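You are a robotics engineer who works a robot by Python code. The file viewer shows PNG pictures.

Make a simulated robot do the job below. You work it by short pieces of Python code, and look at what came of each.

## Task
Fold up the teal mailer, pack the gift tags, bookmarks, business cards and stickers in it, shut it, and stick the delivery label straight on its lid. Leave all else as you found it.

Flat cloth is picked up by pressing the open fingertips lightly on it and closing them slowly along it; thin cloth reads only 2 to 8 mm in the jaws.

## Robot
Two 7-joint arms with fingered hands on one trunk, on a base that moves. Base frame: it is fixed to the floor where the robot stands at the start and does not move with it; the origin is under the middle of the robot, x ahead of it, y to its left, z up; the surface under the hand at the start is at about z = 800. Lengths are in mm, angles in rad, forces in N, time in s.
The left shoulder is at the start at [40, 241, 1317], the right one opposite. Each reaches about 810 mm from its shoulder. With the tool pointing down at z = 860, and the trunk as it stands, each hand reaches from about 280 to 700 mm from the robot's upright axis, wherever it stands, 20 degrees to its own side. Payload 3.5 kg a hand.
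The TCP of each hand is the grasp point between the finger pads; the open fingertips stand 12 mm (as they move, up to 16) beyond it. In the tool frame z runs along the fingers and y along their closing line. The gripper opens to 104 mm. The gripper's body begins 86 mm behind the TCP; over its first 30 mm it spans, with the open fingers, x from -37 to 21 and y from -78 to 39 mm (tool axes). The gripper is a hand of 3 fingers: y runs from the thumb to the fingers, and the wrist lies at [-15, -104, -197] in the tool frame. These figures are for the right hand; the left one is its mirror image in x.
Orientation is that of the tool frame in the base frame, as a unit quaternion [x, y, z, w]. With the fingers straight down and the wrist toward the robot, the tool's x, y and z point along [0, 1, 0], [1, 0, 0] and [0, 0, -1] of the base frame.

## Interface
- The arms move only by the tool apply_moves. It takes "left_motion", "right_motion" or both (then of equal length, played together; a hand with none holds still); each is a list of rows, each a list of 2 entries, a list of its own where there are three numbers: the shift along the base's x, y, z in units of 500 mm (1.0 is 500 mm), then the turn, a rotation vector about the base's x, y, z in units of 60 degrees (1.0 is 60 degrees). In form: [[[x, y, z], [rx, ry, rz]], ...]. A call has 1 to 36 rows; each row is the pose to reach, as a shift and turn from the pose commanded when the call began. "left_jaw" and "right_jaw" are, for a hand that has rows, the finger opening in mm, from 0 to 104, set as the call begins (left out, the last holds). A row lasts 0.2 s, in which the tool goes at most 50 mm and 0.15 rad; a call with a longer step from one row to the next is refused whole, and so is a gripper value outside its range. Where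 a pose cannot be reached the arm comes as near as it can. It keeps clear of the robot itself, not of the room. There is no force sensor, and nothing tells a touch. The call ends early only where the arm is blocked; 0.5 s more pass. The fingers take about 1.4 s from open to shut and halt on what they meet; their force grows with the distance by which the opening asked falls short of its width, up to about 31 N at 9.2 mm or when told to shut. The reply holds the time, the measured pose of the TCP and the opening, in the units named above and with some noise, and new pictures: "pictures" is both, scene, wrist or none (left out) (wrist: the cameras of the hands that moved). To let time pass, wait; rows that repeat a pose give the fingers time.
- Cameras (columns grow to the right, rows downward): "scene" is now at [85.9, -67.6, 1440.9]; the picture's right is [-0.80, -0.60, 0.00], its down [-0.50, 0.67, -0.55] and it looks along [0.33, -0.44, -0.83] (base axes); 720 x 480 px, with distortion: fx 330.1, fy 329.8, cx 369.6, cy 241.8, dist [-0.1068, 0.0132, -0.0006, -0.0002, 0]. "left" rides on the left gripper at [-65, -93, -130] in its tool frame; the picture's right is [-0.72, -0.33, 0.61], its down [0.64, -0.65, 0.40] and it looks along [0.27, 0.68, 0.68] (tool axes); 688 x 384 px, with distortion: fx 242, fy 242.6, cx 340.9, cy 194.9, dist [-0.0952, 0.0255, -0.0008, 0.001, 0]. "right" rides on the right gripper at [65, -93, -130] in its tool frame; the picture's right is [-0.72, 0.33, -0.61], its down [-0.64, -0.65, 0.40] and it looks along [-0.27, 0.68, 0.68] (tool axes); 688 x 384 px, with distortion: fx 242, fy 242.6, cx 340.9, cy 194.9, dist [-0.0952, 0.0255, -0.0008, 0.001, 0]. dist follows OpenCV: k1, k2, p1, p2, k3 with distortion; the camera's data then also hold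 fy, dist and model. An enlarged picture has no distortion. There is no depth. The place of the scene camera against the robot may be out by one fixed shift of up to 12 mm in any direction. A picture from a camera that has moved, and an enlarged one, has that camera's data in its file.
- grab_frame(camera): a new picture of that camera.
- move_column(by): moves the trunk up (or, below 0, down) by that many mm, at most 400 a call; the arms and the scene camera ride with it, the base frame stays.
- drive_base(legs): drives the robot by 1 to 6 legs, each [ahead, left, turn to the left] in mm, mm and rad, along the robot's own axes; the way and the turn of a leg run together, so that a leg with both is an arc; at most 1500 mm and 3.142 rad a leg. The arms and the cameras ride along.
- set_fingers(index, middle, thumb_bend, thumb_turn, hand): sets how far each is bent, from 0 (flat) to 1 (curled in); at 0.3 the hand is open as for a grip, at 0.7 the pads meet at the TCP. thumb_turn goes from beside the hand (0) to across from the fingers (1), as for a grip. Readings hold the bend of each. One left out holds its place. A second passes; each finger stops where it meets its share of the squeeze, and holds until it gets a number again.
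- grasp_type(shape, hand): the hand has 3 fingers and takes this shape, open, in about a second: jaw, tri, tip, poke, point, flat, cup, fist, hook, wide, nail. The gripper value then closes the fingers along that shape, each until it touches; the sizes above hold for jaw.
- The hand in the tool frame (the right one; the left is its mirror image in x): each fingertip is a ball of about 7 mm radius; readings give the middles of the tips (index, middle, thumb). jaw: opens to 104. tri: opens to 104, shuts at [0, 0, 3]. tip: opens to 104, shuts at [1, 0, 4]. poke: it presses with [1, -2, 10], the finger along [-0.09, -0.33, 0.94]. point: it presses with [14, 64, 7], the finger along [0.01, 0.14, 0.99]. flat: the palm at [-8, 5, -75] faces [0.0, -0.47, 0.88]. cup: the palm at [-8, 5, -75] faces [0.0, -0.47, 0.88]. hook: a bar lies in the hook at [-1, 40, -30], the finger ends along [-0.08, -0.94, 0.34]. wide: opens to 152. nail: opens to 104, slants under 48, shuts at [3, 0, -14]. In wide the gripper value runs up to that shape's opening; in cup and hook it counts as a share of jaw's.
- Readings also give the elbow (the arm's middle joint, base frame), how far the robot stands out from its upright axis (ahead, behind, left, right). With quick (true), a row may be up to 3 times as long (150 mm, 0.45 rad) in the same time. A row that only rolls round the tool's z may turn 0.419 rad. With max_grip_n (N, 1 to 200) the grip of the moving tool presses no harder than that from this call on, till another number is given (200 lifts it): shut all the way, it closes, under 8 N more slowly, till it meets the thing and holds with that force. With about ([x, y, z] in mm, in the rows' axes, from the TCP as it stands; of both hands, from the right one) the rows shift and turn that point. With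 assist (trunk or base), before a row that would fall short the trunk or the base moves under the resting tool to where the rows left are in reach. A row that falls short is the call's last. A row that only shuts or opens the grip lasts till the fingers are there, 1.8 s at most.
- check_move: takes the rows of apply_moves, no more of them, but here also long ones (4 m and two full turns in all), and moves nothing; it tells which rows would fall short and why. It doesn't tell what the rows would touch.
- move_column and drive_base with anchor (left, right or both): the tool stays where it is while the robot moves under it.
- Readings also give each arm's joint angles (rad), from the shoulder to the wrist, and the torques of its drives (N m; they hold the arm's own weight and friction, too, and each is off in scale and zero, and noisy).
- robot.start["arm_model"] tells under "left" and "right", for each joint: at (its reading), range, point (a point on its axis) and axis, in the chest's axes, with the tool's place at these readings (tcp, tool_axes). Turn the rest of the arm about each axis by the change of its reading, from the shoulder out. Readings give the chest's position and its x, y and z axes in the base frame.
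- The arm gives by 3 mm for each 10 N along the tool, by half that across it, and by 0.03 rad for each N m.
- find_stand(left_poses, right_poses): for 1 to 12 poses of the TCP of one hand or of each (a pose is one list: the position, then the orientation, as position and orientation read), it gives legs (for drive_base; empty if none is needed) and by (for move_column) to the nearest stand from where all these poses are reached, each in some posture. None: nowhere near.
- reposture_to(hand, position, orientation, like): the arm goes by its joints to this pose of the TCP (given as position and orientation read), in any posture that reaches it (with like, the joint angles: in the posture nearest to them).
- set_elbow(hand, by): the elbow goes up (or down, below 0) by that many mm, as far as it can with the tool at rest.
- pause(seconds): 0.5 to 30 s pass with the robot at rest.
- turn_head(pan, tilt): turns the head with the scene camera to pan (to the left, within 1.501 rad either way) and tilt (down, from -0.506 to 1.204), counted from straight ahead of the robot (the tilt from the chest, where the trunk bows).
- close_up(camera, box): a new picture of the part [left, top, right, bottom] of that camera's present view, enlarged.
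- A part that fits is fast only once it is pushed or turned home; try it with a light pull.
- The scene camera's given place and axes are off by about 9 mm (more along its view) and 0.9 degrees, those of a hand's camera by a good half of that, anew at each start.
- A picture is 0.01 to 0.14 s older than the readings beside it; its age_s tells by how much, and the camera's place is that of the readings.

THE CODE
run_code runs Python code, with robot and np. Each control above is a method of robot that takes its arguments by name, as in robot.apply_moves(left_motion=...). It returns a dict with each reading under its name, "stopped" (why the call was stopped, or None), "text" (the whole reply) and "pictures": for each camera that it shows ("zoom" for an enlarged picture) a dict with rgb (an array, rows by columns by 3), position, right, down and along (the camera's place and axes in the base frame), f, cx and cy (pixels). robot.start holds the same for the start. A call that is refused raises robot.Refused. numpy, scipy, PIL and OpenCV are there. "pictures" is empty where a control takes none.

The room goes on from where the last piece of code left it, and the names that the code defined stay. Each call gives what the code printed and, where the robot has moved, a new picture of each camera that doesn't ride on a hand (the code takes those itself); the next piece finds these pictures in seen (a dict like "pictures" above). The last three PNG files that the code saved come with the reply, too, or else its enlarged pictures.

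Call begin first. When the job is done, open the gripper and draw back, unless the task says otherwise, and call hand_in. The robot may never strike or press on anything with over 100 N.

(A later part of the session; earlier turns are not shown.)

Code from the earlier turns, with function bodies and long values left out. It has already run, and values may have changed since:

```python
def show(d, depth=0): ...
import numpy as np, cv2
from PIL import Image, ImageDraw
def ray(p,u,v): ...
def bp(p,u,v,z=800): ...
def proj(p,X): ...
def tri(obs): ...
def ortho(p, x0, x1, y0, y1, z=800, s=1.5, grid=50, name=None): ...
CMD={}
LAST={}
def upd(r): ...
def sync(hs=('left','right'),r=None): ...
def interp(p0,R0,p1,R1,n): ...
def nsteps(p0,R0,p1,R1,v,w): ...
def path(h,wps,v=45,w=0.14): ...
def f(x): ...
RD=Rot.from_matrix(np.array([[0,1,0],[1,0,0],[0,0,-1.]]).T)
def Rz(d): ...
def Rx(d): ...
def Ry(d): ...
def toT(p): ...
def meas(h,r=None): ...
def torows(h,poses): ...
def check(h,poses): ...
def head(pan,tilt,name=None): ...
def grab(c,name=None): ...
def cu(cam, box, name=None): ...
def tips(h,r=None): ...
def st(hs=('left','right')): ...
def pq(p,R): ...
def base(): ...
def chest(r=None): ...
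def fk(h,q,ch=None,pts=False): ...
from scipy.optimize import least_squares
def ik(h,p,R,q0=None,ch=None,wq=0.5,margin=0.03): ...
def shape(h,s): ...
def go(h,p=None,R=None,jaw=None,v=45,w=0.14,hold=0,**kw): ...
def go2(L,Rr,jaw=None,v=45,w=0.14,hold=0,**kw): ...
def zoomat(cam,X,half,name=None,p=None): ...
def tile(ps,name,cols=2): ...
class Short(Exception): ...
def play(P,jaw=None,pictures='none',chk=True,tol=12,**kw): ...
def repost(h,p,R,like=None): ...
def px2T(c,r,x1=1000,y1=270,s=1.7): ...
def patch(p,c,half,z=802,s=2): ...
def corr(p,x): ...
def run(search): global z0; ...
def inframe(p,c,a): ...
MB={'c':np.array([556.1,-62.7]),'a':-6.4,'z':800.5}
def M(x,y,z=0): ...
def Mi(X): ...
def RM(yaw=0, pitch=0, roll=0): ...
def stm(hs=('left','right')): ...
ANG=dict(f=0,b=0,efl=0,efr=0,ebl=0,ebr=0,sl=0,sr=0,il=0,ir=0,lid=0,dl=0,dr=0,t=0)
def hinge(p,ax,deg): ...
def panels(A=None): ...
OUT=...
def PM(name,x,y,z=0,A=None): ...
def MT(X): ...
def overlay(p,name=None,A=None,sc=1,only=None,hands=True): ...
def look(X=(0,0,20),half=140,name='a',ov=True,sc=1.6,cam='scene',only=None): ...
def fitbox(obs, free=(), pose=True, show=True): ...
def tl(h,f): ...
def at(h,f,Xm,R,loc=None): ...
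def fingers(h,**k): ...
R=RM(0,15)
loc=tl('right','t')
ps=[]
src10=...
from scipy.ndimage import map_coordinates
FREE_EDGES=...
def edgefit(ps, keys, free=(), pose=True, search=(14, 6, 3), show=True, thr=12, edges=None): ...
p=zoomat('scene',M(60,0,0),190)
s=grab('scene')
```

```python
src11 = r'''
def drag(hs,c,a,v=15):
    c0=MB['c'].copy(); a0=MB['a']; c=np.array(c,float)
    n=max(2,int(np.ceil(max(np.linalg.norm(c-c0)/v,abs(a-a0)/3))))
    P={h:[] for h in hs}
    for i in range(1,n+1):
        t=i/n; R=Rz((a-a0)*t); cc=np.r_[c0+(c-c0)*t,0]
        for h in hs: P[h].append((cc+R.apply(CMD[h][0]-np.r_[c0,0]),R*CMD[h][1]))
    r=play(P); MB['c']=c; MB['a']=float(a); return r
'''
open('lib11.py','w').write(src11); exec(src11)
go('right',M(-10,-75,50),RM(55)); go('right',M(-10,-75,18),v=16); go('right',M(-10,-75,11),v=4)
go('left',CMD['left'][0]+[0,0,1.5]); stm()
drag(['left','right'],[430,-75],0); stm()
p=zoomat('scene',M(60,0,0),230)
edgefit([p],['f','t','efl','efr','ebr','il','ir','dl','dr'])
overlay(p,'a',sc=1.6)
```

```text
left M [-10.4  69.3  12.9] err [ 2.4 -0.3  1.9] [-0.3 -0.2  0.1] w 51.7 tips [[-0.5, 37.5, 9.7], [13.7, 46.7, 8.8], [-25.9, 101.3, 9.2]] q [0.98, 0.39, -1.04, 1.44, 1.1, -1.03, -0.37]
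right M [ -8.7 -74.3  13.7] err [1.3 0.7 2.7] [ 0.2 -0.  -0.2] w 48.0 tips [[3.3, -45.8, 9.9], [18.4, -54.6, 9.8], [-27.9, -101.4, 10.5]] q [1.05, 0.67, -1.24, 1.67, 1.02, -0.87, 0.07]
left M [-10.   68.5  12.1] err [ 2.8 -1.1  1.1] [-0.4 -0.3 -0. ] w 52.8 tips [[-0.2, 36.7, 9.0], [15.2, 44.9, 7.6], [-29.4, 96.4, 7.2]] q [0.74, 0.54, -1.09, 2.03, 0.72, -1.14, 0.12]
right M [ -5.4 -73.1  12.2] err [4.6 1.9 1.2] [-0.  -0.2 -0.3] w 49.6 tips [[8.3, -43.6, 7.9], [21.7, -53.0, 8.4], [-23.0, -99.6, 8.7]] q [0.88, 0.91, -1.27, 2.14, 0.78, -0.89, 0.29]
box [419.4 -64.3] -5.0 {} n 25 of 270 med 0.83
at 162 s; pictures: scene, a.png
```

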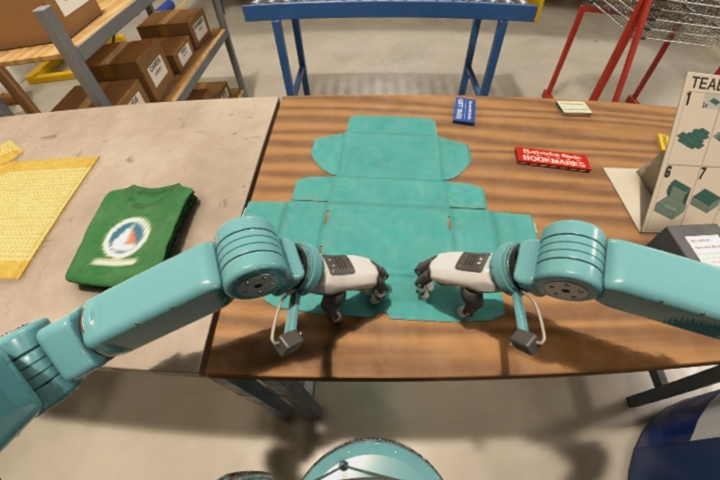

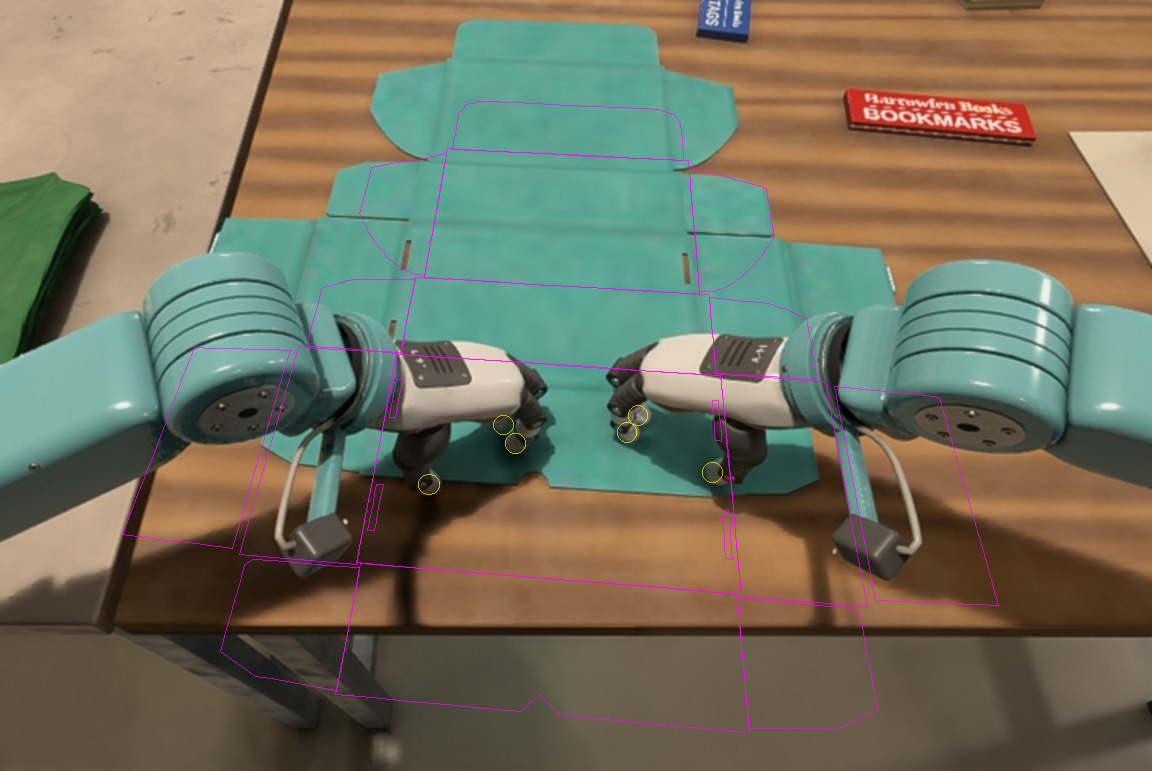

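```python
MB['c']=np.array([561.6,-62.4]); MB['a']=-4.25
go2((CMD['left'][0]+[0,0,100],None),(CMD['right'][0]+[0,0,100],None))
go2(([450,230,1000],RM(-30)),([540,-120,1100],Rz(70)*RD))
go('right',[540,-30,1220],Rz(90)*RD); st(['right'])
hs=head(0,0.1); print(hs['position'])
def side(h='right',lab='',s=2.5):
    p0,R=meas(h); p=zoomat('scene',p0+R.apply([0,10,-50]),150)
    q=dict(p); Ri=R.inv()
    # ortho in the tool's y-z plane
    A=np.array([[0,0,-1],[0,1,0],[1,0,0.]])
    q['position']=A@Ri.apply(p['position']-p0)
    for k in('right','down','along'): q[k]=A@Ri.apply(p[k])
    I=ortho(q,-25,135,-100,125,z=0,s=s,grid=20); ImageDraw.Draw(I).text((60,20),lab,fill=(255,0,0))
    return I
ps=[]
for sh,j in [('jaw',104),('jaw',50),('jaw',0),('nail',48),('wide',152),('flat',None)]:
    shape('right',sh)
    if j is not None: go('right',jaw=j,hold=6)
    else: upd(robot.pause(seconds=1))
    print(sh,j,LAST['right_fingertips'],LAST['right_bend']); ps.append(side(lab=f'{sh} {j}'))
tile(ps,'a',3)
ps=[]
for sh,j in [('point',None),('poke',None),('fist',None),('hook',104),('tip',0),('cup',104)]:
    shape('right',sh)
    if j is not None: go('right',jaw=j,hold=6)
    else: upd(robot.pause(seconds=1))
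    print(sh,j,LAST['right_fingertips'],LAST['right_bend']); ps.append(side(lab=f'{sh} {j}'))
tile(ps,'b',3)
```

```text
right tcp [ 540.2  -29.8 1216.9] err [ 0.2  0.2 -3.1] [-0.4  0.   0.1] w 49.1 elbow [ 395. -294. 1253.] q [1.869, 0.166, -0.953, 1.089, 1.773, -1.672, -0.51]
   tips [[534.2, 2.2, 1212.4], [551.7, 2.0, 1212.6], [540.3, -62.8, 1214.6]]
[ 222.041  -28.849 1407.2  ]
jaw 104 [[6.2, 56.2, 3.6], [-12.7, 59.0, 4.0], [0.2, -59.0, 1.1]] [0.31, 0.3, 0.35, 0.97]
jaw 50 [[5.9, 32.2, 4.3], [-11.2, 32.1, 3.5], [-0.2, -33.0, 3.8]] [0.51, 0.51, 0.51, 1.0]
jaw 0 [[6.1, 33.6, 8.2], [-10.9, -5.8, -0.5], [1.6, 18.2, -7.4]] [0.44, 0.75, 0.75, 1.0]
nail 48 [[1.1, 29.9, -14.0], [-8.9, -4.0, -46.5], [0.5, -30.5, -13.8]] [0.6, 0.93, 0.39, 1.0]
wide 152 [[5.6, 81.4, -15.6], [-10.4, 82.7, -13.0], [0.0, -84.4, -14.8]] [0.14, 0.16, 0.0, 1.0]
flat None [[11.1, 95.8, -25.3], [-11.2, 105.5, -19.4], [40.2, 56.6, -47.1]] [0.0, 0.0, 0.7, 0.0]
point None [[14.4, 62.9, -0.7], [-8.6, -6.9, -56.8], [16.7, 31.4, -27.2]] [0.29, 1.0, 0.99, 0.87]
poke None [[2.3, 0.1, 3.0], [-8.9, -3.9, -47.3], [6.4, -3.3, -41.1]] [0.71, 0.93, 1.0, 1.0]
fist None [[5.8, -5.2, -57.5], [-9.5, -7.6, -57.3], [20.3, 17.6, -19.0]] [1.0, 1.0, 0.85, 0.85]
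hook 104 [[8.4, 33.7, -15.8], [-10.8, 37.0, -9.9], [49.9, 49.1, -42.0]] [0.59, 0.53, 0.73, 0.13]
tip 0 [[3.4, -6.6, -0.1], [-8.6, -3.6, -51.4], [-7.6, 1.8, 0.5]] [0.73, 0.96, 0.7, 1.0]
cup 104 [[18.9, 95.7, -25.2], [-9.0, 105.0, -18.7], [53.5, 40.0, -34.8]] [0.0, 0.0, 0.77, 0.25]
at 211 s; pictures: scene, a.png, b.png
```

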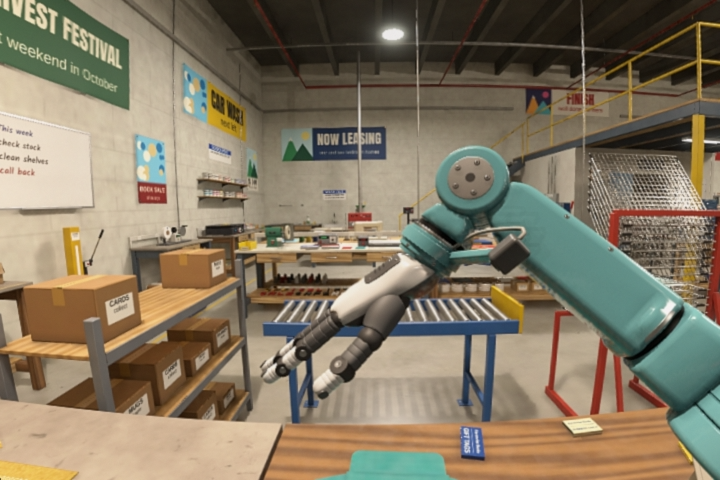

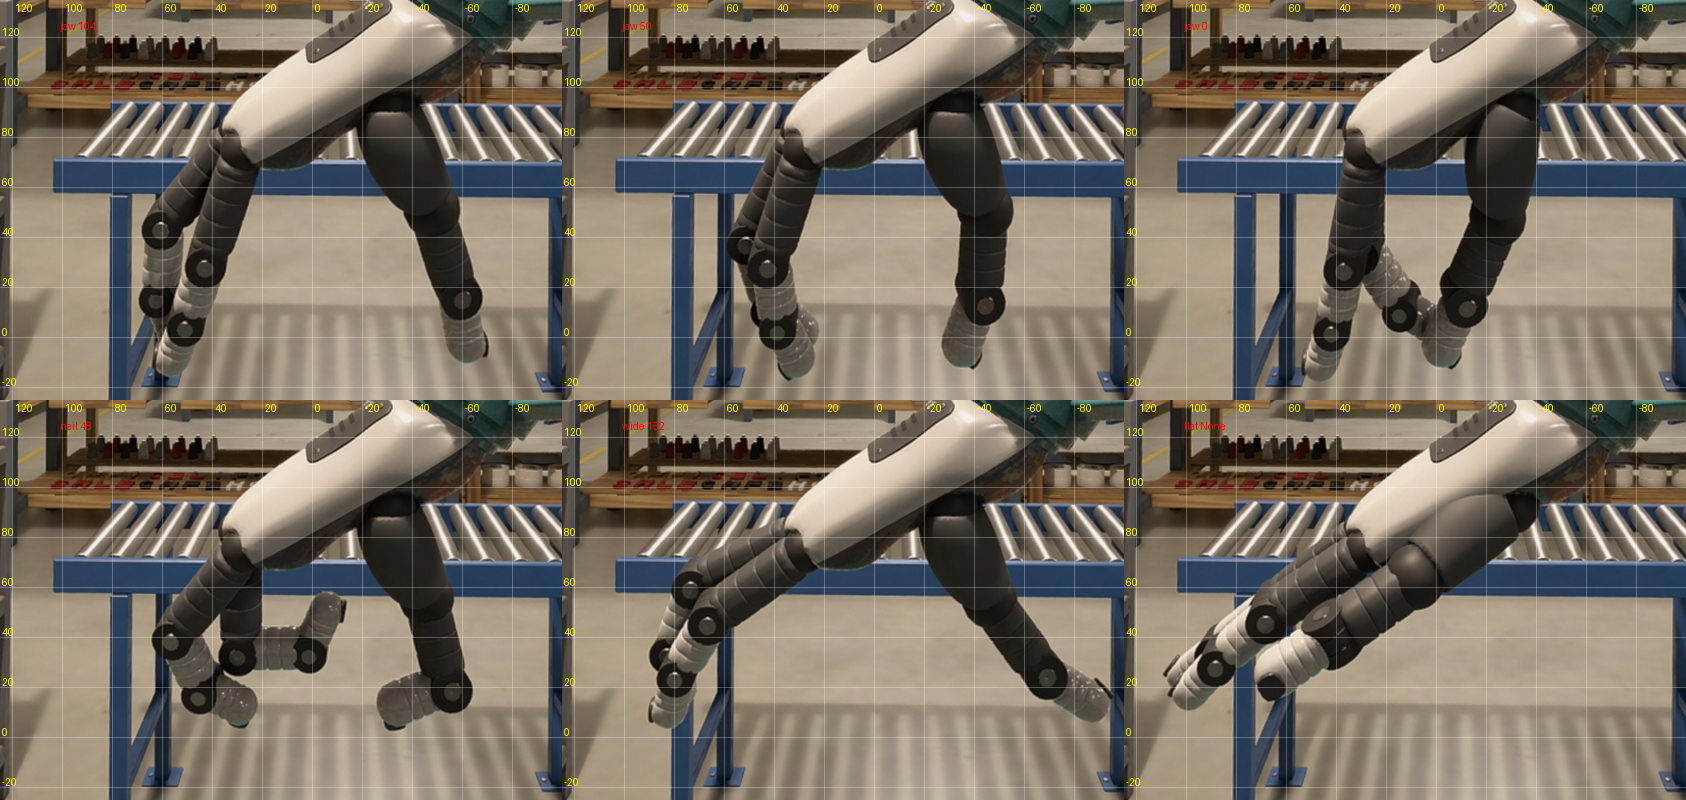

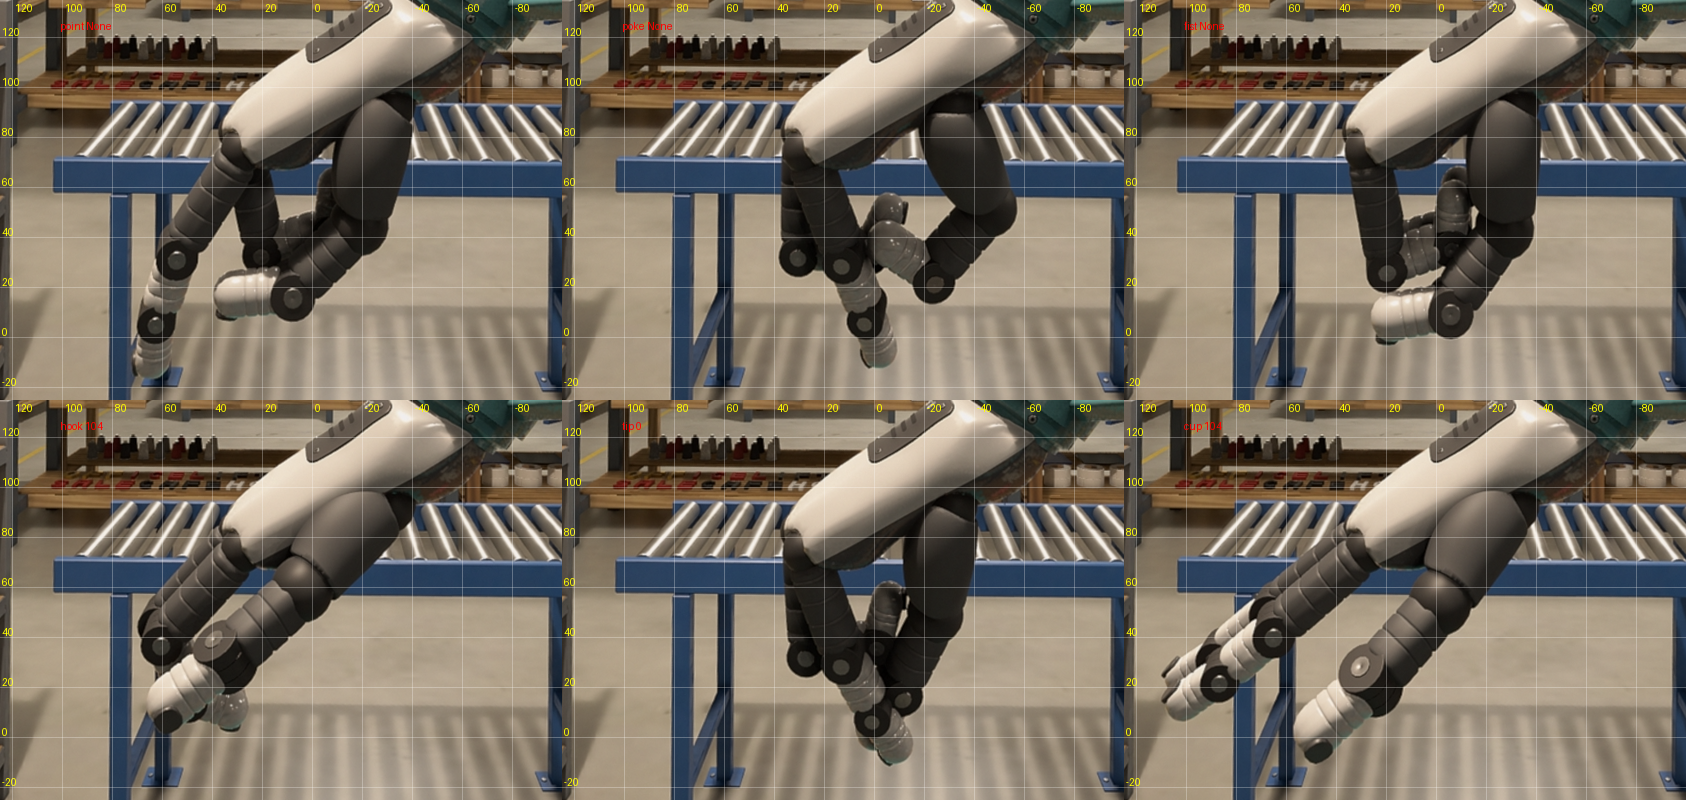

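```python
shape('right','wide'); shape('left','wide')
go('right',[500,-160,1050],Rz(50)*RD)
head(0,0.95)
go2((M(10,85,60),RM(-25)),(M(10,-85,60),RM(25)),jaw={'left':140,'right':140})
print(LAST['left_fingertips'],LAST['right_fingertips'])
go2((M(10,85,8),None),(M(10,-85,8),None),v=20,hold=1); stm()
for z in np.arange(5,-10,-2):
    r=go2((M(10,85,z),None),(M(10,-85,z),None))
    print(z,[(Mi(meas(h)[0])[2].round(1),Mi(tips(h))[:,2].round(1).tolist(),r[h+'_joint torques'][3],r[h+'_joint torques'][0]) for h in('left','right')])
    if Mi(meas('left')[0])[2]-z>1.5: break
```

```text
[[-5.9, 76.7, -8.8], [10.7, 77.3, -7.3], [0.6, -77.9, -8.3]] [[6.5, 75.9, -9.1], [-11.6, 76.6, -7.9], [0.6, -77.7, -9.6]]
left M [10.4 85.6  6. ] err [ 0.4  0.6 -2. ] [ 0.2 -0.  -0.3] w 139.7 tips [[77.2, 47.4, 14.7], [84.8, 62.2, 13.2], [-59.8, 119.5, 14.4]] q [0.88, 0.35, -0.99, 1.56, 0.54, -1.13, 0.43]
right M [ 11.2 -84.5   6. ] err [ 1.2  0.5 -2. ] [ 0.   0.1 -0.2] w 140.2 tips [[77.4, -46.7, 15.0], [85.6, -62.9, 13.8], [-59.6, -116.6, 15.7]] q [1.04, 0.62, -1.28, 1.72, 0.58, -1.04, 0.81]
5 [(np.float64(3.0), [11.7, 10.2, 11.4], 3.53, 13.21), (np.float64(4.2), [13.2, 12.0, 13.9], 2.96, 8.31)]
3 [(np.float64(1.0), [9.7, 8.2, 9.4], 3.56, 12.37), (np.float64(0.9), [9.9, 8.7, 10.6], 2.79, 8.18)]
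1 [(np.float64(-1.7), [7.0, 5.5, 6.7], 3.7, 11.88), (np.float64(-0.5), [8.7, 7.6, 9.0], 3.15, 7.44)]
-1 [(np.float64(-1.0), [8.0, 6.6, 7.1], 2.6, 11.19), (np.float64(-0.0), [9.6, 9.8, 9.0], 2.35, 6.58)]
-3 [(np.float64(-1.5), [7.8, 6.4, 6.3], 2.34, 9.48), (np.float64(-0.5), [9.2, 9.4, 8.9], 2.29, 5.96)]
-5 [(np.float64(-2.0), [5.8, 7.8, 6.6], 1.48, 8.93), (np.float64(-0.4), [10.0, 8.8, 8.3], 1.5, 5.08)]
at 223 s; pictures: scene
```

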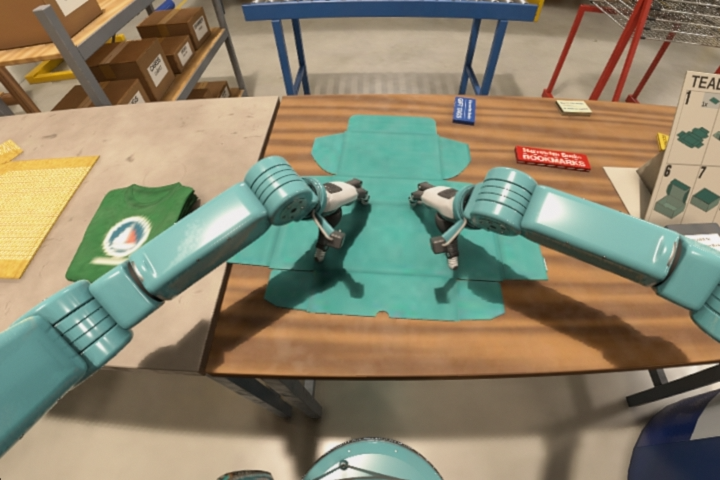

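```python
go2((M(10,85,-3.5),None),(M(10,-85,-2.5),None))
drag(['left','right'],[520,-67],-2.5); stm()
p=zoomat('scene',M(60,0,0),230)
overlay(p,'a',sc=1.6)
```

```text
left M [12.  83.9 -0.2] err [ 2.  -1.1  3.3] [-0.  -0.2 -0. ] w 136.0 tips [[75.5, 47.6, 8.4], [85.9, 61.3, 7.4], [-53.5, 116.5, 7.1]] q [0.79, 0.39, -1.02, 1.73, 0.42, -1.19, 0.57]
right M [ 11.7 -84.9  -2.1] err [1.7 0.1 0.4] [ 0.2 -0.2 -0.2] w 141.5 tips [[77.8, -47.1, 7.3], [86.9, -62.5, 7.1], [-59.6, -118.0, 7.2]] q [0.97, 0.7, -1.29, 1.87, 0.51, -1.05, 0.85]
at 225 s; pictures: scene, a.png
```

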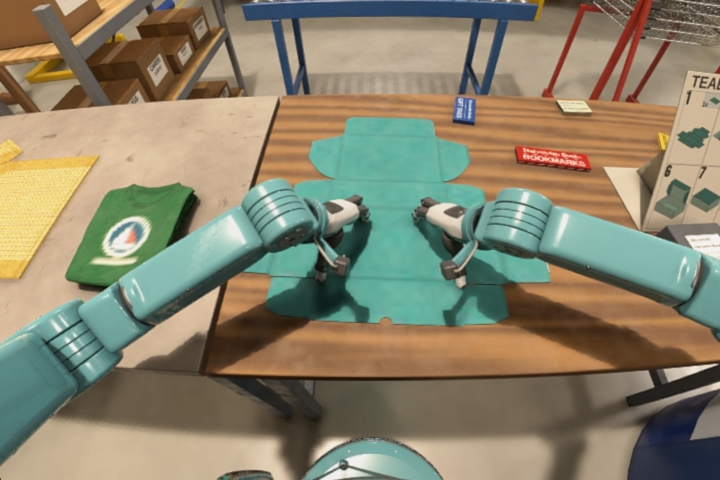

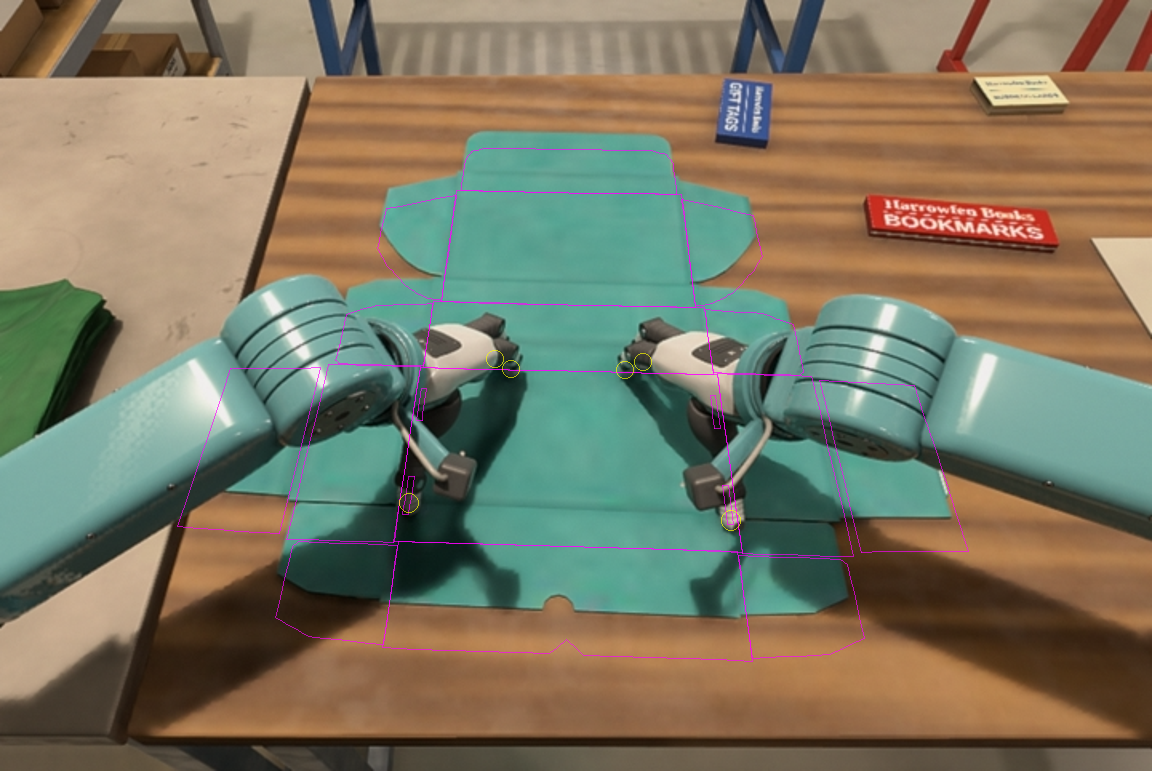

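```python
go2((CMD['left'][0]+[0,0,50],None),(CMD['right'][0]+[0,0,50],None))
shape('left','flat'); shape('right','flat'); upd(robot.pause(seconds=1))
MB['c']=np.array([553,-64.]); MB['a']=-2.5
p=zoomat('scene',M(60,0,0),230)
edgefit([p],['f','t','efl','efr','ebr','il','ir','dl','dr'])
print(LAST['left_fingertips'],LAST['right_fingertips'])
RL=RM(-25,0,0); RR=RM(25,0,0)
lL=tl('left','m'); lR=tl('right','m')
go2(at('left','m',(40,60,40),RL,lL),at('right','m',(40,-60,40),RR,lR)); stm()
for z in (14,9,6,3,0):
    r=go2(at('left','m',(40,60,z),RL,lL),at('right','m',(40,-60,z),RR,lR),v=15)
    print(z,[((meas(h)[0]-CMD[h][0])[2].round(1),Mi(tips(h))[:,2].round(1).tolist(),r[h+'_joint torques'][3],r[h+'_joint torques'][0]) for h in('left','right')])
c=MB['c'].copy()
drag(['left','right'],c+[-40,-3],-1.5); stm()
p=zoomat('scene',M(60,0,0),230)
overlay(p,'a',sc=1.6)
```

```text
box [550.5 -64.1] -2.96 {} n 204 of 270 med 0.46
[[-12.3, 96.1, -25.3], [11.2, 105.9, -20.1], [-41.0, 55.2, -46.9]] [[11.0, 96.5, -24.8], [-10.5, 103.9, -16.0], [39.6, 55.6, -47.1]]
left M [-58.8  94.6  19.3] err [ 1.9  0.  -0.6] [-0.1  0.2  0.1] w 0.0 tips [[23.3, 43.0, 44.3], [42.1, 60.2, 39.0], [-25.8, 34.3, 66.1]] q [0.74, 0.48, -1.0, 1.95, 0.42, -1.29, 0.62]
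right M [-58.6 -94.9  23.5] err [-0.  -0.5 -0.5] [-0.2  0.2 -0.2] w 95.8 tips [[24.4, -44.3, 47.9], [40.1, -60.8, 39.1], [-23.6, -34.6, 69.8]] q [0.96, 0.78, -1.28, 2.08, 0.49, -1.17, 0.94]
14 [(np.float64(-3.3), [15.4, 10.1, 37.3], 3.81, 9.9), (np.float64(-1.8), [20.3, 11.4, 42.5], 3.61, 6.42)]
9 [(np.float64(-1.6), [12.6, 7.6, 34.2], 3.64, 9.26), (np.float64(-2.0), [15.5, 6.7, 37.4], 3.54, 6.36)]
6 [(np.float64(-0.8), [11.0, 6.6, 32.4], 3.43, 9.15), (np.float64(-1.2), [13.1, 10.5, 35.1], 3.73, 6.97)]
3 [(np.float64(0.6), [10.0, 5.3, 31.1], 2.83, 8.43), (np.float64(-1.2), [10.6, 6.4, 32.3], 3.03, 5.94)]
0 [(np.float64(2.2), [9.5, 6.1, 30.1], 1.58, 7.33), (np.float64(-1.2), [8.1, 5.8, 29.7], 2.87, 5.43)]
left M [-56.2  93.3 -18.1] err [ 4.6 -1.3  2. ] [-0.8 -1.2  0.1] w 0.0 tips [[25.2, 42.0, 9.6], [46.1, 58.3, 5.7], [-24.4, 33.5, 30.3]] q [0.6, 0.5, -1.05, 2.0, 0.23, -1.24, 0.71]
right M [-57.3 -93.1 -16. ] err [ 1.3  1.2 -0. ] [ 0.1 -0.7 -0. ] w 95.8 tips [[25.3, -42.5, 9.9], [43.9, -57.9, 5.6], [-23.1, -33.0, 31.1]] q [0.84, 0.82, -1.34, 2.11, 0.32, -1.09, 1.0]
at 234 s; pictures: scene, a.png
```

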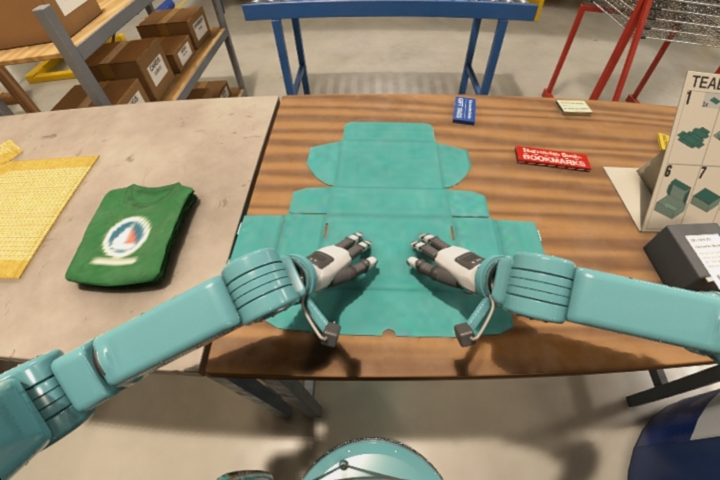

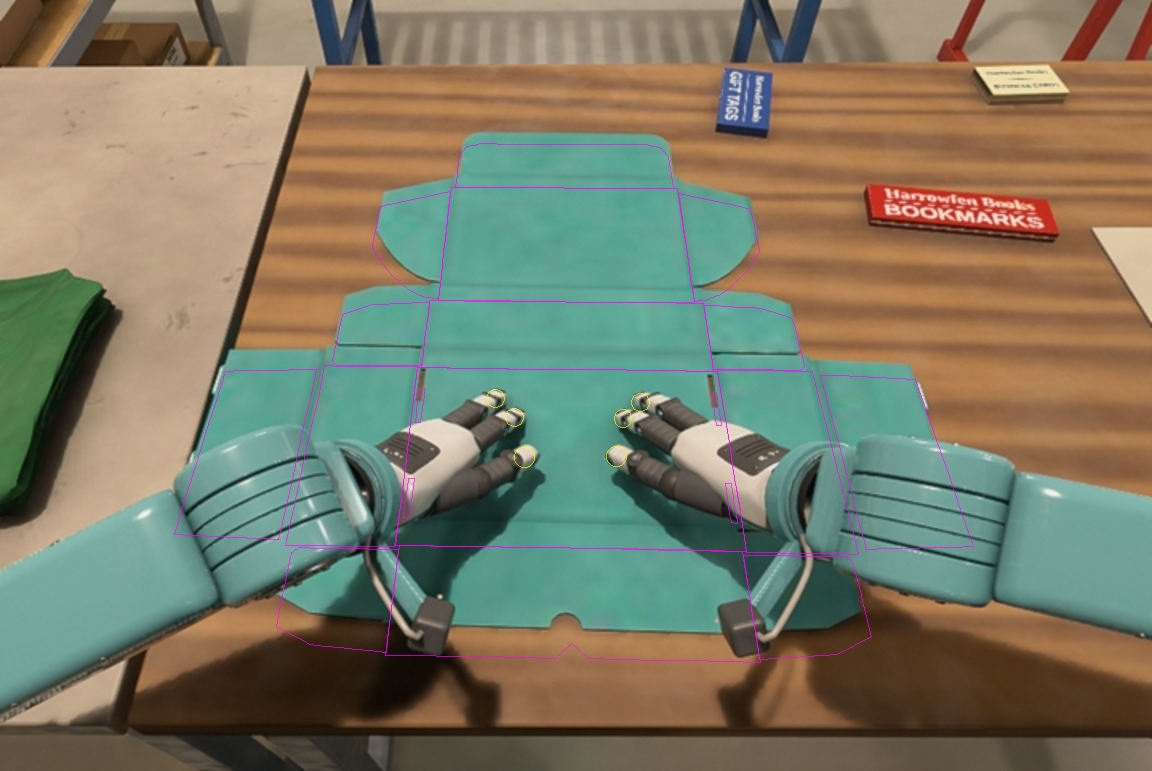

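```python
go2((CMD['left'][0]+[0,0,70],None),(CMD['right'][0]+[0,0,70],None))
MB['c']=np.array([532,-65.]); MB['a']=-1.5
go2((M(-20,150,110),RM(-40)),(M(-80,-170,110),RM(10)))
shape('left','jaw'); shape('right','nail')
go2((None,None),(None,None),jaw={'left':70,'right':48},hold=5)
fingers('right',index=0.2,middle=0.2)
p=zoomat('scene',M(60,0,0),230)
edgefit([p],['f','t','efl','efr','ebr','il','ir','dl','dr'])
go('left',M(10,5,50),RM(-70)); go('left',M(10,5,16),v=18); go('left',M(10,5,7),v=3); stm(['left']); print(LAST['left_joint torques'])
R=RM(0,10); loc=tl('right','t'); print(LAST['right_fingertips'])
go('right',*at('right','t',(-175,-28,50),R,loc)); go('right',*at('right','t',(-174,-28,12),R,loc),v=20)
for z in (8,6,4.5):
    r=go('right',*at('right','t',(-172,-28,z),R,loc)); print(z,Mi(tips('right')).round(1).tolist(),Rz(-MB['a']).apply(meas('right')[0]-CMD['right'][0]).round(1),r['right_joint torques'])
ps=[zoomat('left',M(-165,-28,15),70),zoomat('right',M(-165,-28,5),80),grab('left'),grab('right')]
tile(ps,'a')
```

```text
right [0.47, 0.7, 0.39, 1.0] [[5.9, 40.3, -1.3], [-10.2, 21.3, -13.6], [1.1, -31.8, -14.2]]
box [527.9 -65.6] -1.96 {} n 221 of 270 med 0.5
left M [12.9  2.3 12.6] err [ 2.9 -2.7  5.6] [-0.3  0.   0.2] w 67.2 tips [[22.6, -39.4, 8.8], [37.8, -31.6, 9.7], [-2.1, 43.5, 9.6]] q [0.99, 0.2, -1.06, 1.35, 1.04, -1.06, -0.39]
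[8.8, 0.88, -0.01, 1.0, -0.52, -0.28, 0.24]
[[7.9, 72.8, -4.2], [-10.5, 76.2, 0.8], [1.1, -31.8, -14.2]]
Traceback (most recent call last):
  File "code37", line 11, in <module>
    go('right',*at('right','t',(-175,-28,50),R,loc)); go('right',*at('right','t',(-174,-28,12),R,loc),v=20)
    ~~^^^^^^^^^^^^^^^^^^^^^^^^^^^^^^^^^^^^^^^^^^^^^^
Short: after move: None right hand out of reach, approached as far as the arm can: row 4 (row 4: the arm would meet the robot's body; short by 5.0 mm and 0.0 rad)
at 246 s; pictures: scene, 373_zoom.png
```

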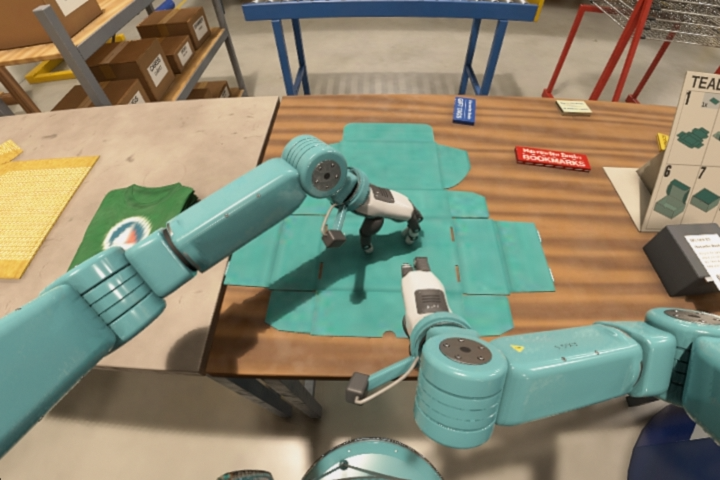

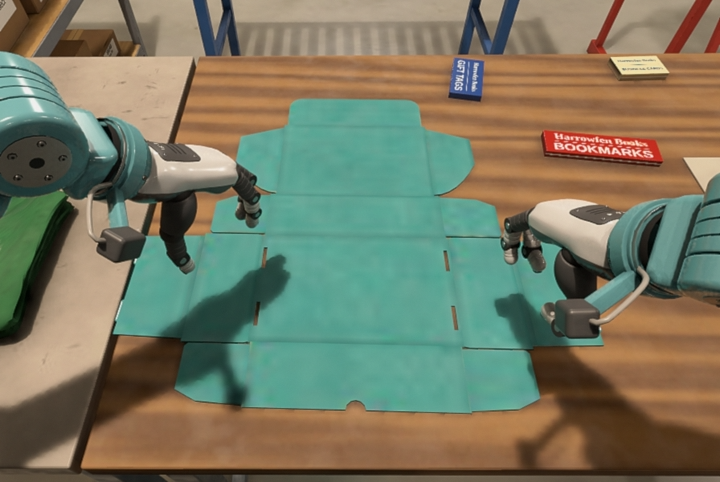

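```python
go2((CMD['left'][0]+[0,0,40],None),(CMD['right'][0]+[20,0,0],None))
r=upd(robot.drive_base(legs=[[-50,0,0]])); sync(); print(base())
p=zoomat('scene',M(60,0,0),230)
edgefit([p],['f','t','efl','efr','ebr','il','ir','dl','dr'])
go('left',M(10,5,50),RM(-70)); go('left',M(10,5,16),v=18); go('left',M(10,5,7),v=3); stm(['left']); print(LAST['left_joint torques'])
R=RM(0,10); loc=tl('right','t'); print(LAST['right_fingertips'])
go('right',*at('right','t',(-175,-28,50),R,loc)); go('right',*at('right','t',(-174,-28,12),R,loc),v=20)
for z in (8,6,4.5):
    r=go('right',*at('right','t',(-172,-28,z),R,loc)); print(z,Mi(tips('right')).round(1).tolist(),Rz(-MB['a']).apply(meas('right')[0]-CMD['right'][0]).round(1),r['right_joint torques'])
ps=[zoomat('left',M(-165,-28,15),70),zoomat('right',M(-165,-28,5),80),grab('left'),grab('right')]
tile(ps,'a')
```

```text
(array([-16.2, -30.6]), np.float64(0.0))
box [527.7 -66. ] -1.92 {} n 201 of 270 med 0.43
left M [10.5  2.8 13.2] err [ 0.5 -2.2  6.2] [-0.3 -0.1  0.1] w 70.8 tips [[18.9, -37.3, 10.0], [35.2, -31.6, 9.1], [-4.7, 44.6, 9.7]] q [1.07, 0.09, -1.0, 1.04, 1.14, -1.04, -0.6]
[8.55, 0.17, 0.04, 1.02, -0.33, -0.28, 0.2]
[[7.9, 72.8, -4.2], [-11.1, 76.1, 1.6], [0.8, -31.4, -13.9]]
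8 [[-67.8, -20.3, 15.6], [-63.5, -39.3, 10.5], [-172.1, -27.2, 7.0]] [-0.1  0.7 -1. ] [5.77, -0.34, 3.59, 4.34, -0.92, 0.06, 0.04]
6 [[-67.2, -22.2, 13.8], [-63.0, -41.2, 8.7], [-171.5, -29.2, 5.2]] [ 0.5 -1.2 -0.8] [5.74, 0.17, 3.74, 4.04, -0.82, 0.09, 0.03]
4.5 [[-67.1, -22.0, 13.5], [-62.9, -41.0, 8.4], [-171.0, -29.8, 5.0]] [ 0.6 -1.   0.5] [5.81, 0.04, 3.42, 3.87, -0.75, 0.16, 0.01]
at 256 s; pictures: scene, a.png
```

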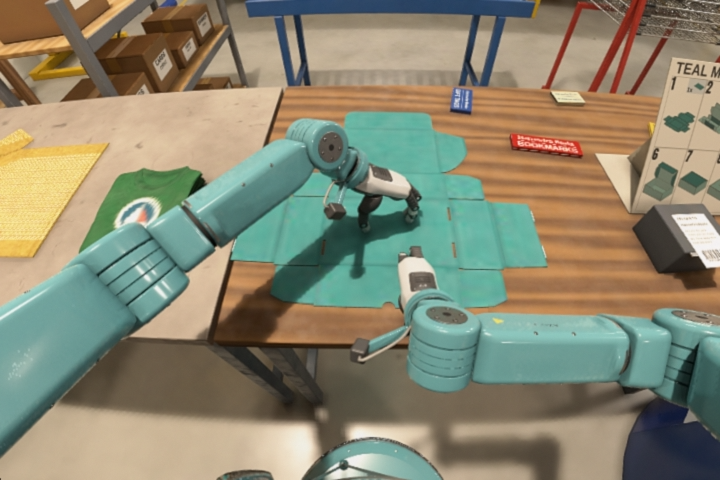

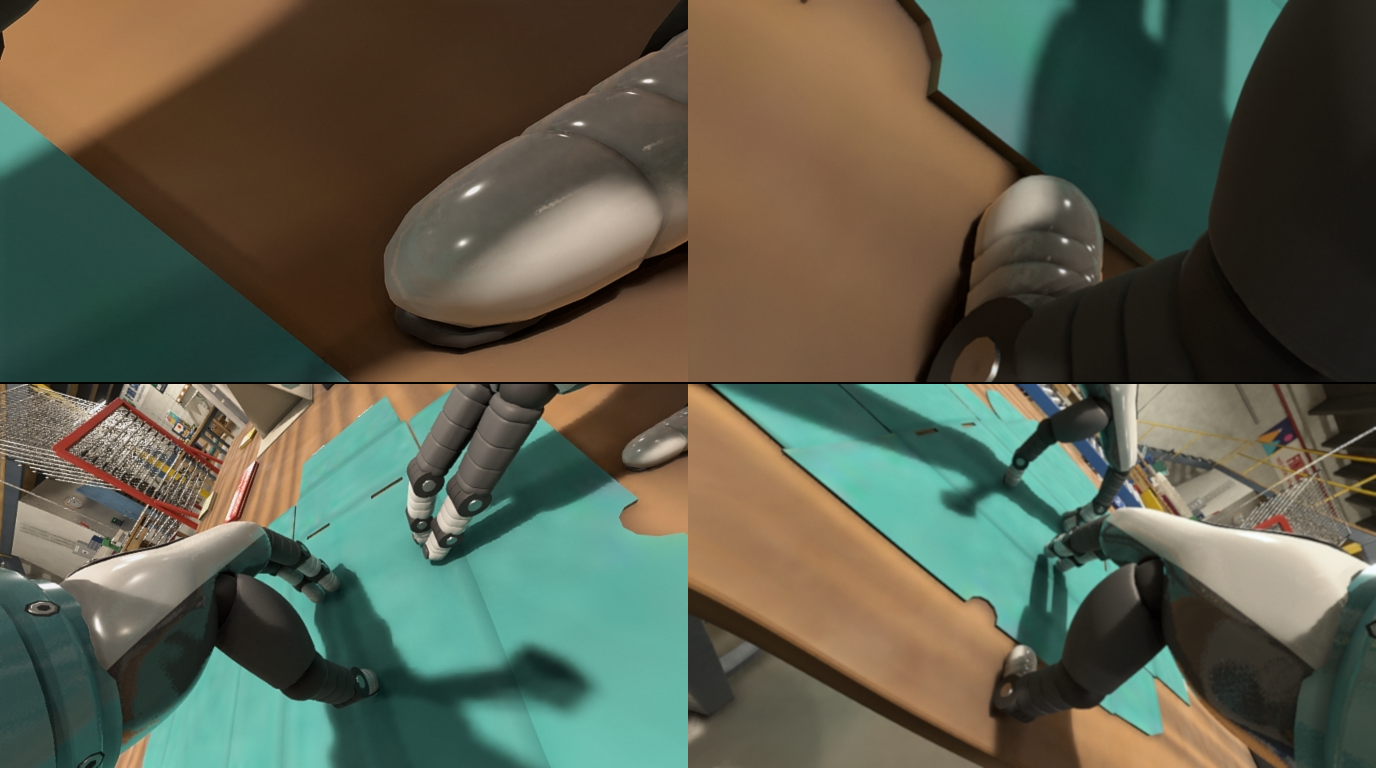

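```python
def rep(h): 
    print(Mi(tips(h)).round(1).tolist(),'err',Rz(-MB['a']).apply(meas(h)[0]-CMD[h][0]).round(1),LAST[h+'_joint torques'],LAST[h+'_bend'])
ps=[]
go('right',*at('right','t',(-162,-28,4.5),R,loc),v=3); rep('right'); ps.append(zoomat('left',M(-160,-28,12),70))
for th in (4,9,15):
    a=np.radians(th); X=(-81-78*np.cos(a)-7+4*np.cos(a),-28,-0.8+78*np.sin(a)+6-4*np.sin(a))
    go('right',*at('right','t',X,R,loc),v=2.5); print(np.round(X,1)); rep('right'); ps.append(zoomat('left',M(-160,-28,12),70))
ps+= [grab('left'),grab('right')]
tile(ps,'a')
```

```text
[[-59.7, -23.3, 13.7], [-55.5, -42.3, 8.5], [-164.3, -31.1, 5.7]] err [-2.1 -2.4  0.9] [6.84, 0.41, 4.3, 2.9, -1.45, 0.29, 0.07] [0.2, 0.2, 0.38, 1.0]
[-161.8  -28.    10.4]
[[-58.7, -20.7, 17.7], [-54.5, -39.7, 12.5], [-164.2, -27.4, 10.0]] err [-1.3  0.1 -0.8] [7.45, 0.45, 5.01, 3.46, -1.81, 0.28, 0.1] [0.2, 0.2, 0.38, 1.0]
[-161.1  -28.    16.8]
[[-57.4, -23.4, 24.7], [-53.2, -42.4, 19.5], [-162.8, -30.1, 17.0]] err [-0.7 -2.6 -0.2] [7.79, 0.39, 5.35, 3.97, -1.72, 0.16, 0.03] [0.2, 0.2, 0.38, 1.0]
[-159.5  -28.    24.4]
[[-53.8, -21.7, 33.4], [-49.5, -40.7, 28.2], [-158.7, -28.8, 24.8]] err [ 1.4 -0.8  0.7] [6.19, -0.53, 3.55, 3.75, -0.88, 0.12, 0.03] [0.2, 0.2, 0.39, 1.0]
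at 261 s; pictures: scene, a.png
```

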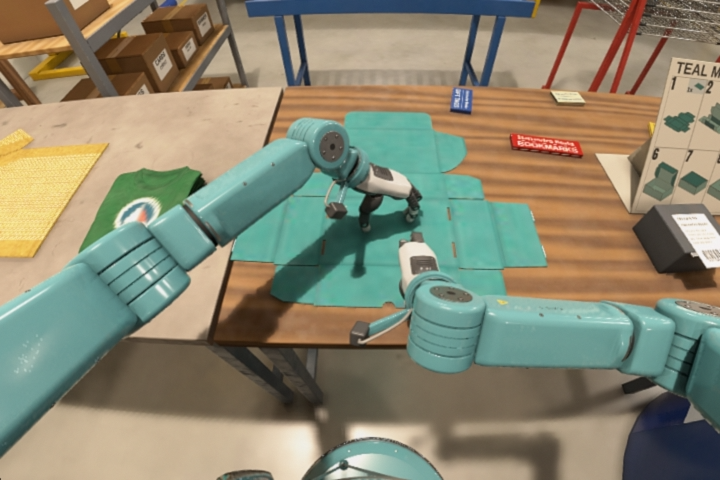

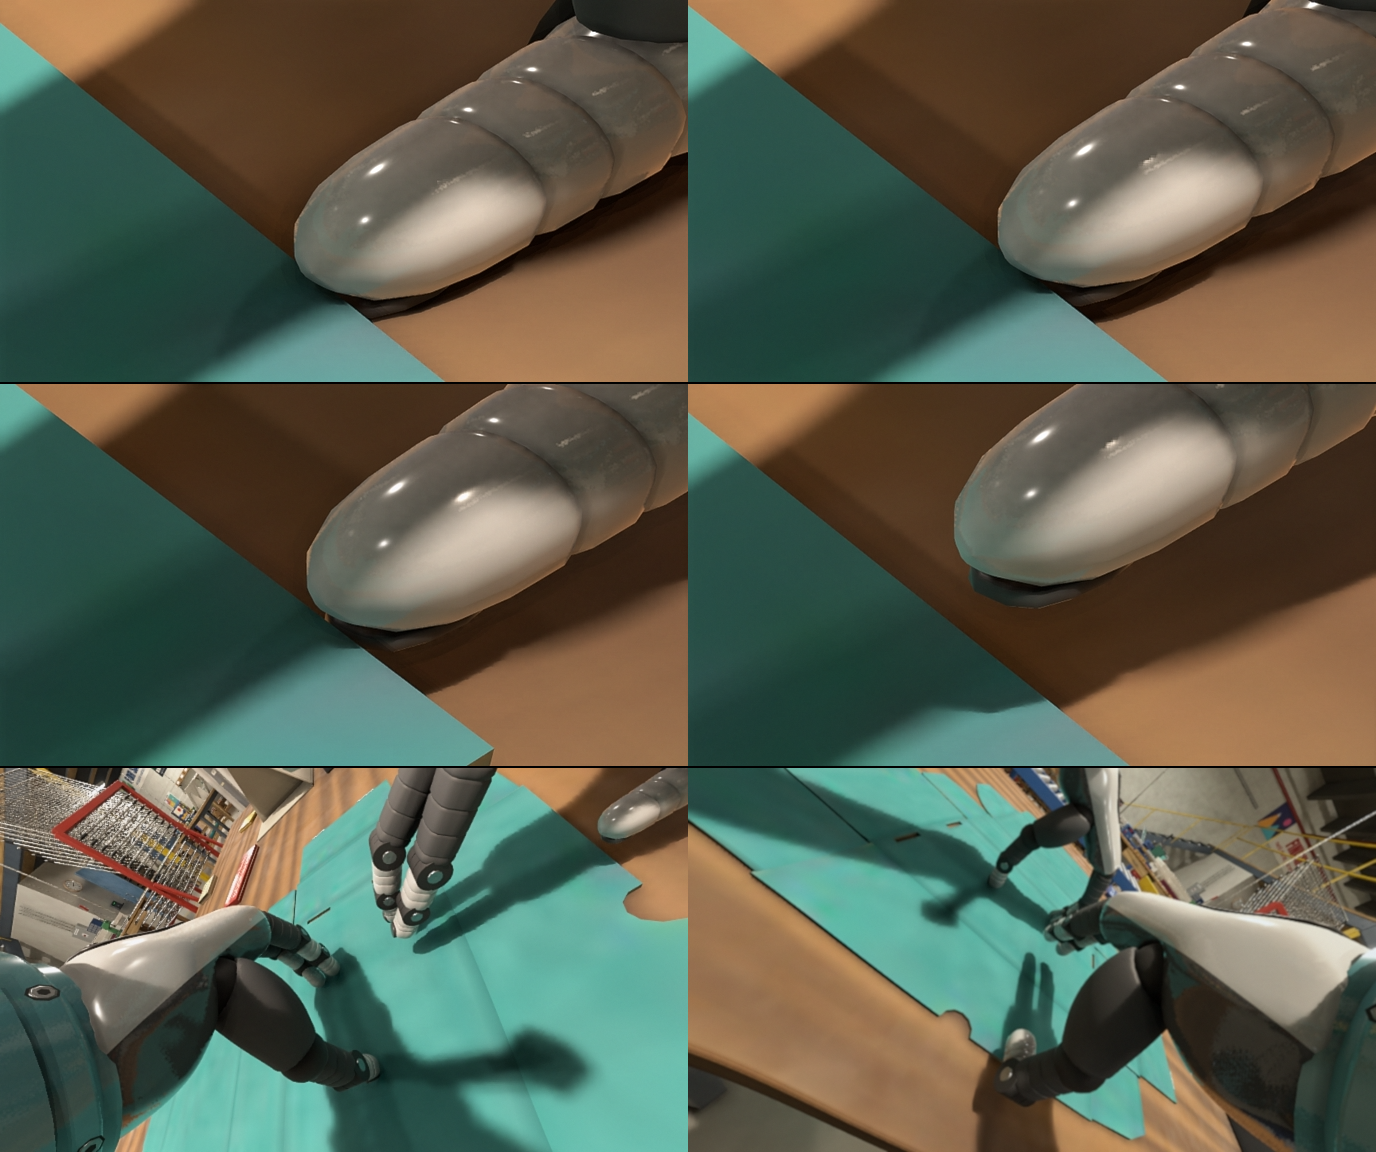

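```python
p=zoomat('scene',M(60,0,0),230)
edgefit([p],['t','ebr','il','ir','dl','dr'])
w=grab('right'); wl=grab('left')
edgefit([w,wl,p],['f','efl'],free=['f'],pose=False,search=(6,3))
z=zoomat('right',M(-140,110,0),110)
overlay(z,'a',sc=1.5,hands=False)
```

```text
box [528.3 -66.4] -1.82 {} n 141 of 194 med 0.42
box [528.3 -66.4] -1.82 {'f': 0.1} n 83 of 177 med 0.33
at 261 s; pictures: a.png
```

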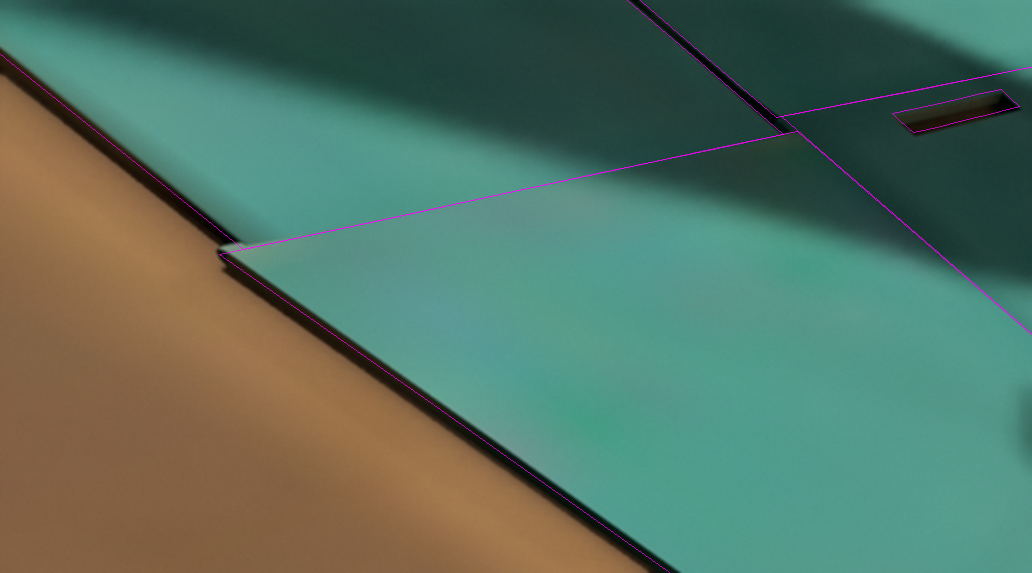

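```python
go('right',*at('right','t',(-174,-28,24),R,loc)); go('right',*at('right','t',(-172,-28,8),R,loc),v=16); go('right',*at('right','t',(-171,-28,4.5),R,loc))
ps=[]
go('right',*at('right','t',(-158,-28,4.5),R,loc),v=4); rep('right'); ps.append(zoomat('left',M(-160,-28,12),70))
def X(th,d=7.5):
    a=np.radians(th); return (-81-78*np.cos(a)-5.3+d*np.cos(a),-28,-0.8+78*np.sin(a)+6-d*np.sin(a))
t0=0
for th in (8,16,25):
    play({'right':[at('right','t',X(t),R,loc) for t in np.arange(t0+2,th+.1,2)]}); t0=th
    rep('right'); ps.append(zoomat('left',M(*X(th)),70))
ps+= [grab('left'),grab('right')]
tile(ps,'a')
```

```text
[[-55.9, -20.5, 14.1], [-51.6, -39.5, 8.9], [-162.5, -27.5, 6.9]] err [-2.3  0.3  1.5] [7.73, 1.0, 5.2, 2.07, -1.99, 0.23, 0.07] [0.2, 0.2, 0.38, 1.0]
[[-54.8, -23.4, 22.7], [-50.6, -42.4, 17.6], [-161.4, -30.1, 15.2]] err [-3.1 -2.4 -0.6] [8.19, -0.22, 5.77, 3.19, -1.94, 0.17, 0.04] [0.2, 0.2, 0.38, 1.0]
[[-48.5, -21.4, 32.5], [-44.3, -40.4, 27.3], [-153.5, -29.1, 24.3]] err [ 1.2 -0.3 -0.6] [6.3, 0.27, 4.19, 4.03, -0.78, 0.06, 0.02] [0.2, 0.2, 0.39, 1.0]
[[-46.4, -20.7, 43.1], [-42.2, -39.7, 37.9], [-151.4, -28.5, 34.9]] err [-0.   0.3  0.8] [6.72, -0.45, 4.07, 3.56, -0.77, 0.08, 0.0] [0.2, 0.2, 0.39, 1.0]
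at 268 s; pictures: scene, a.png
```

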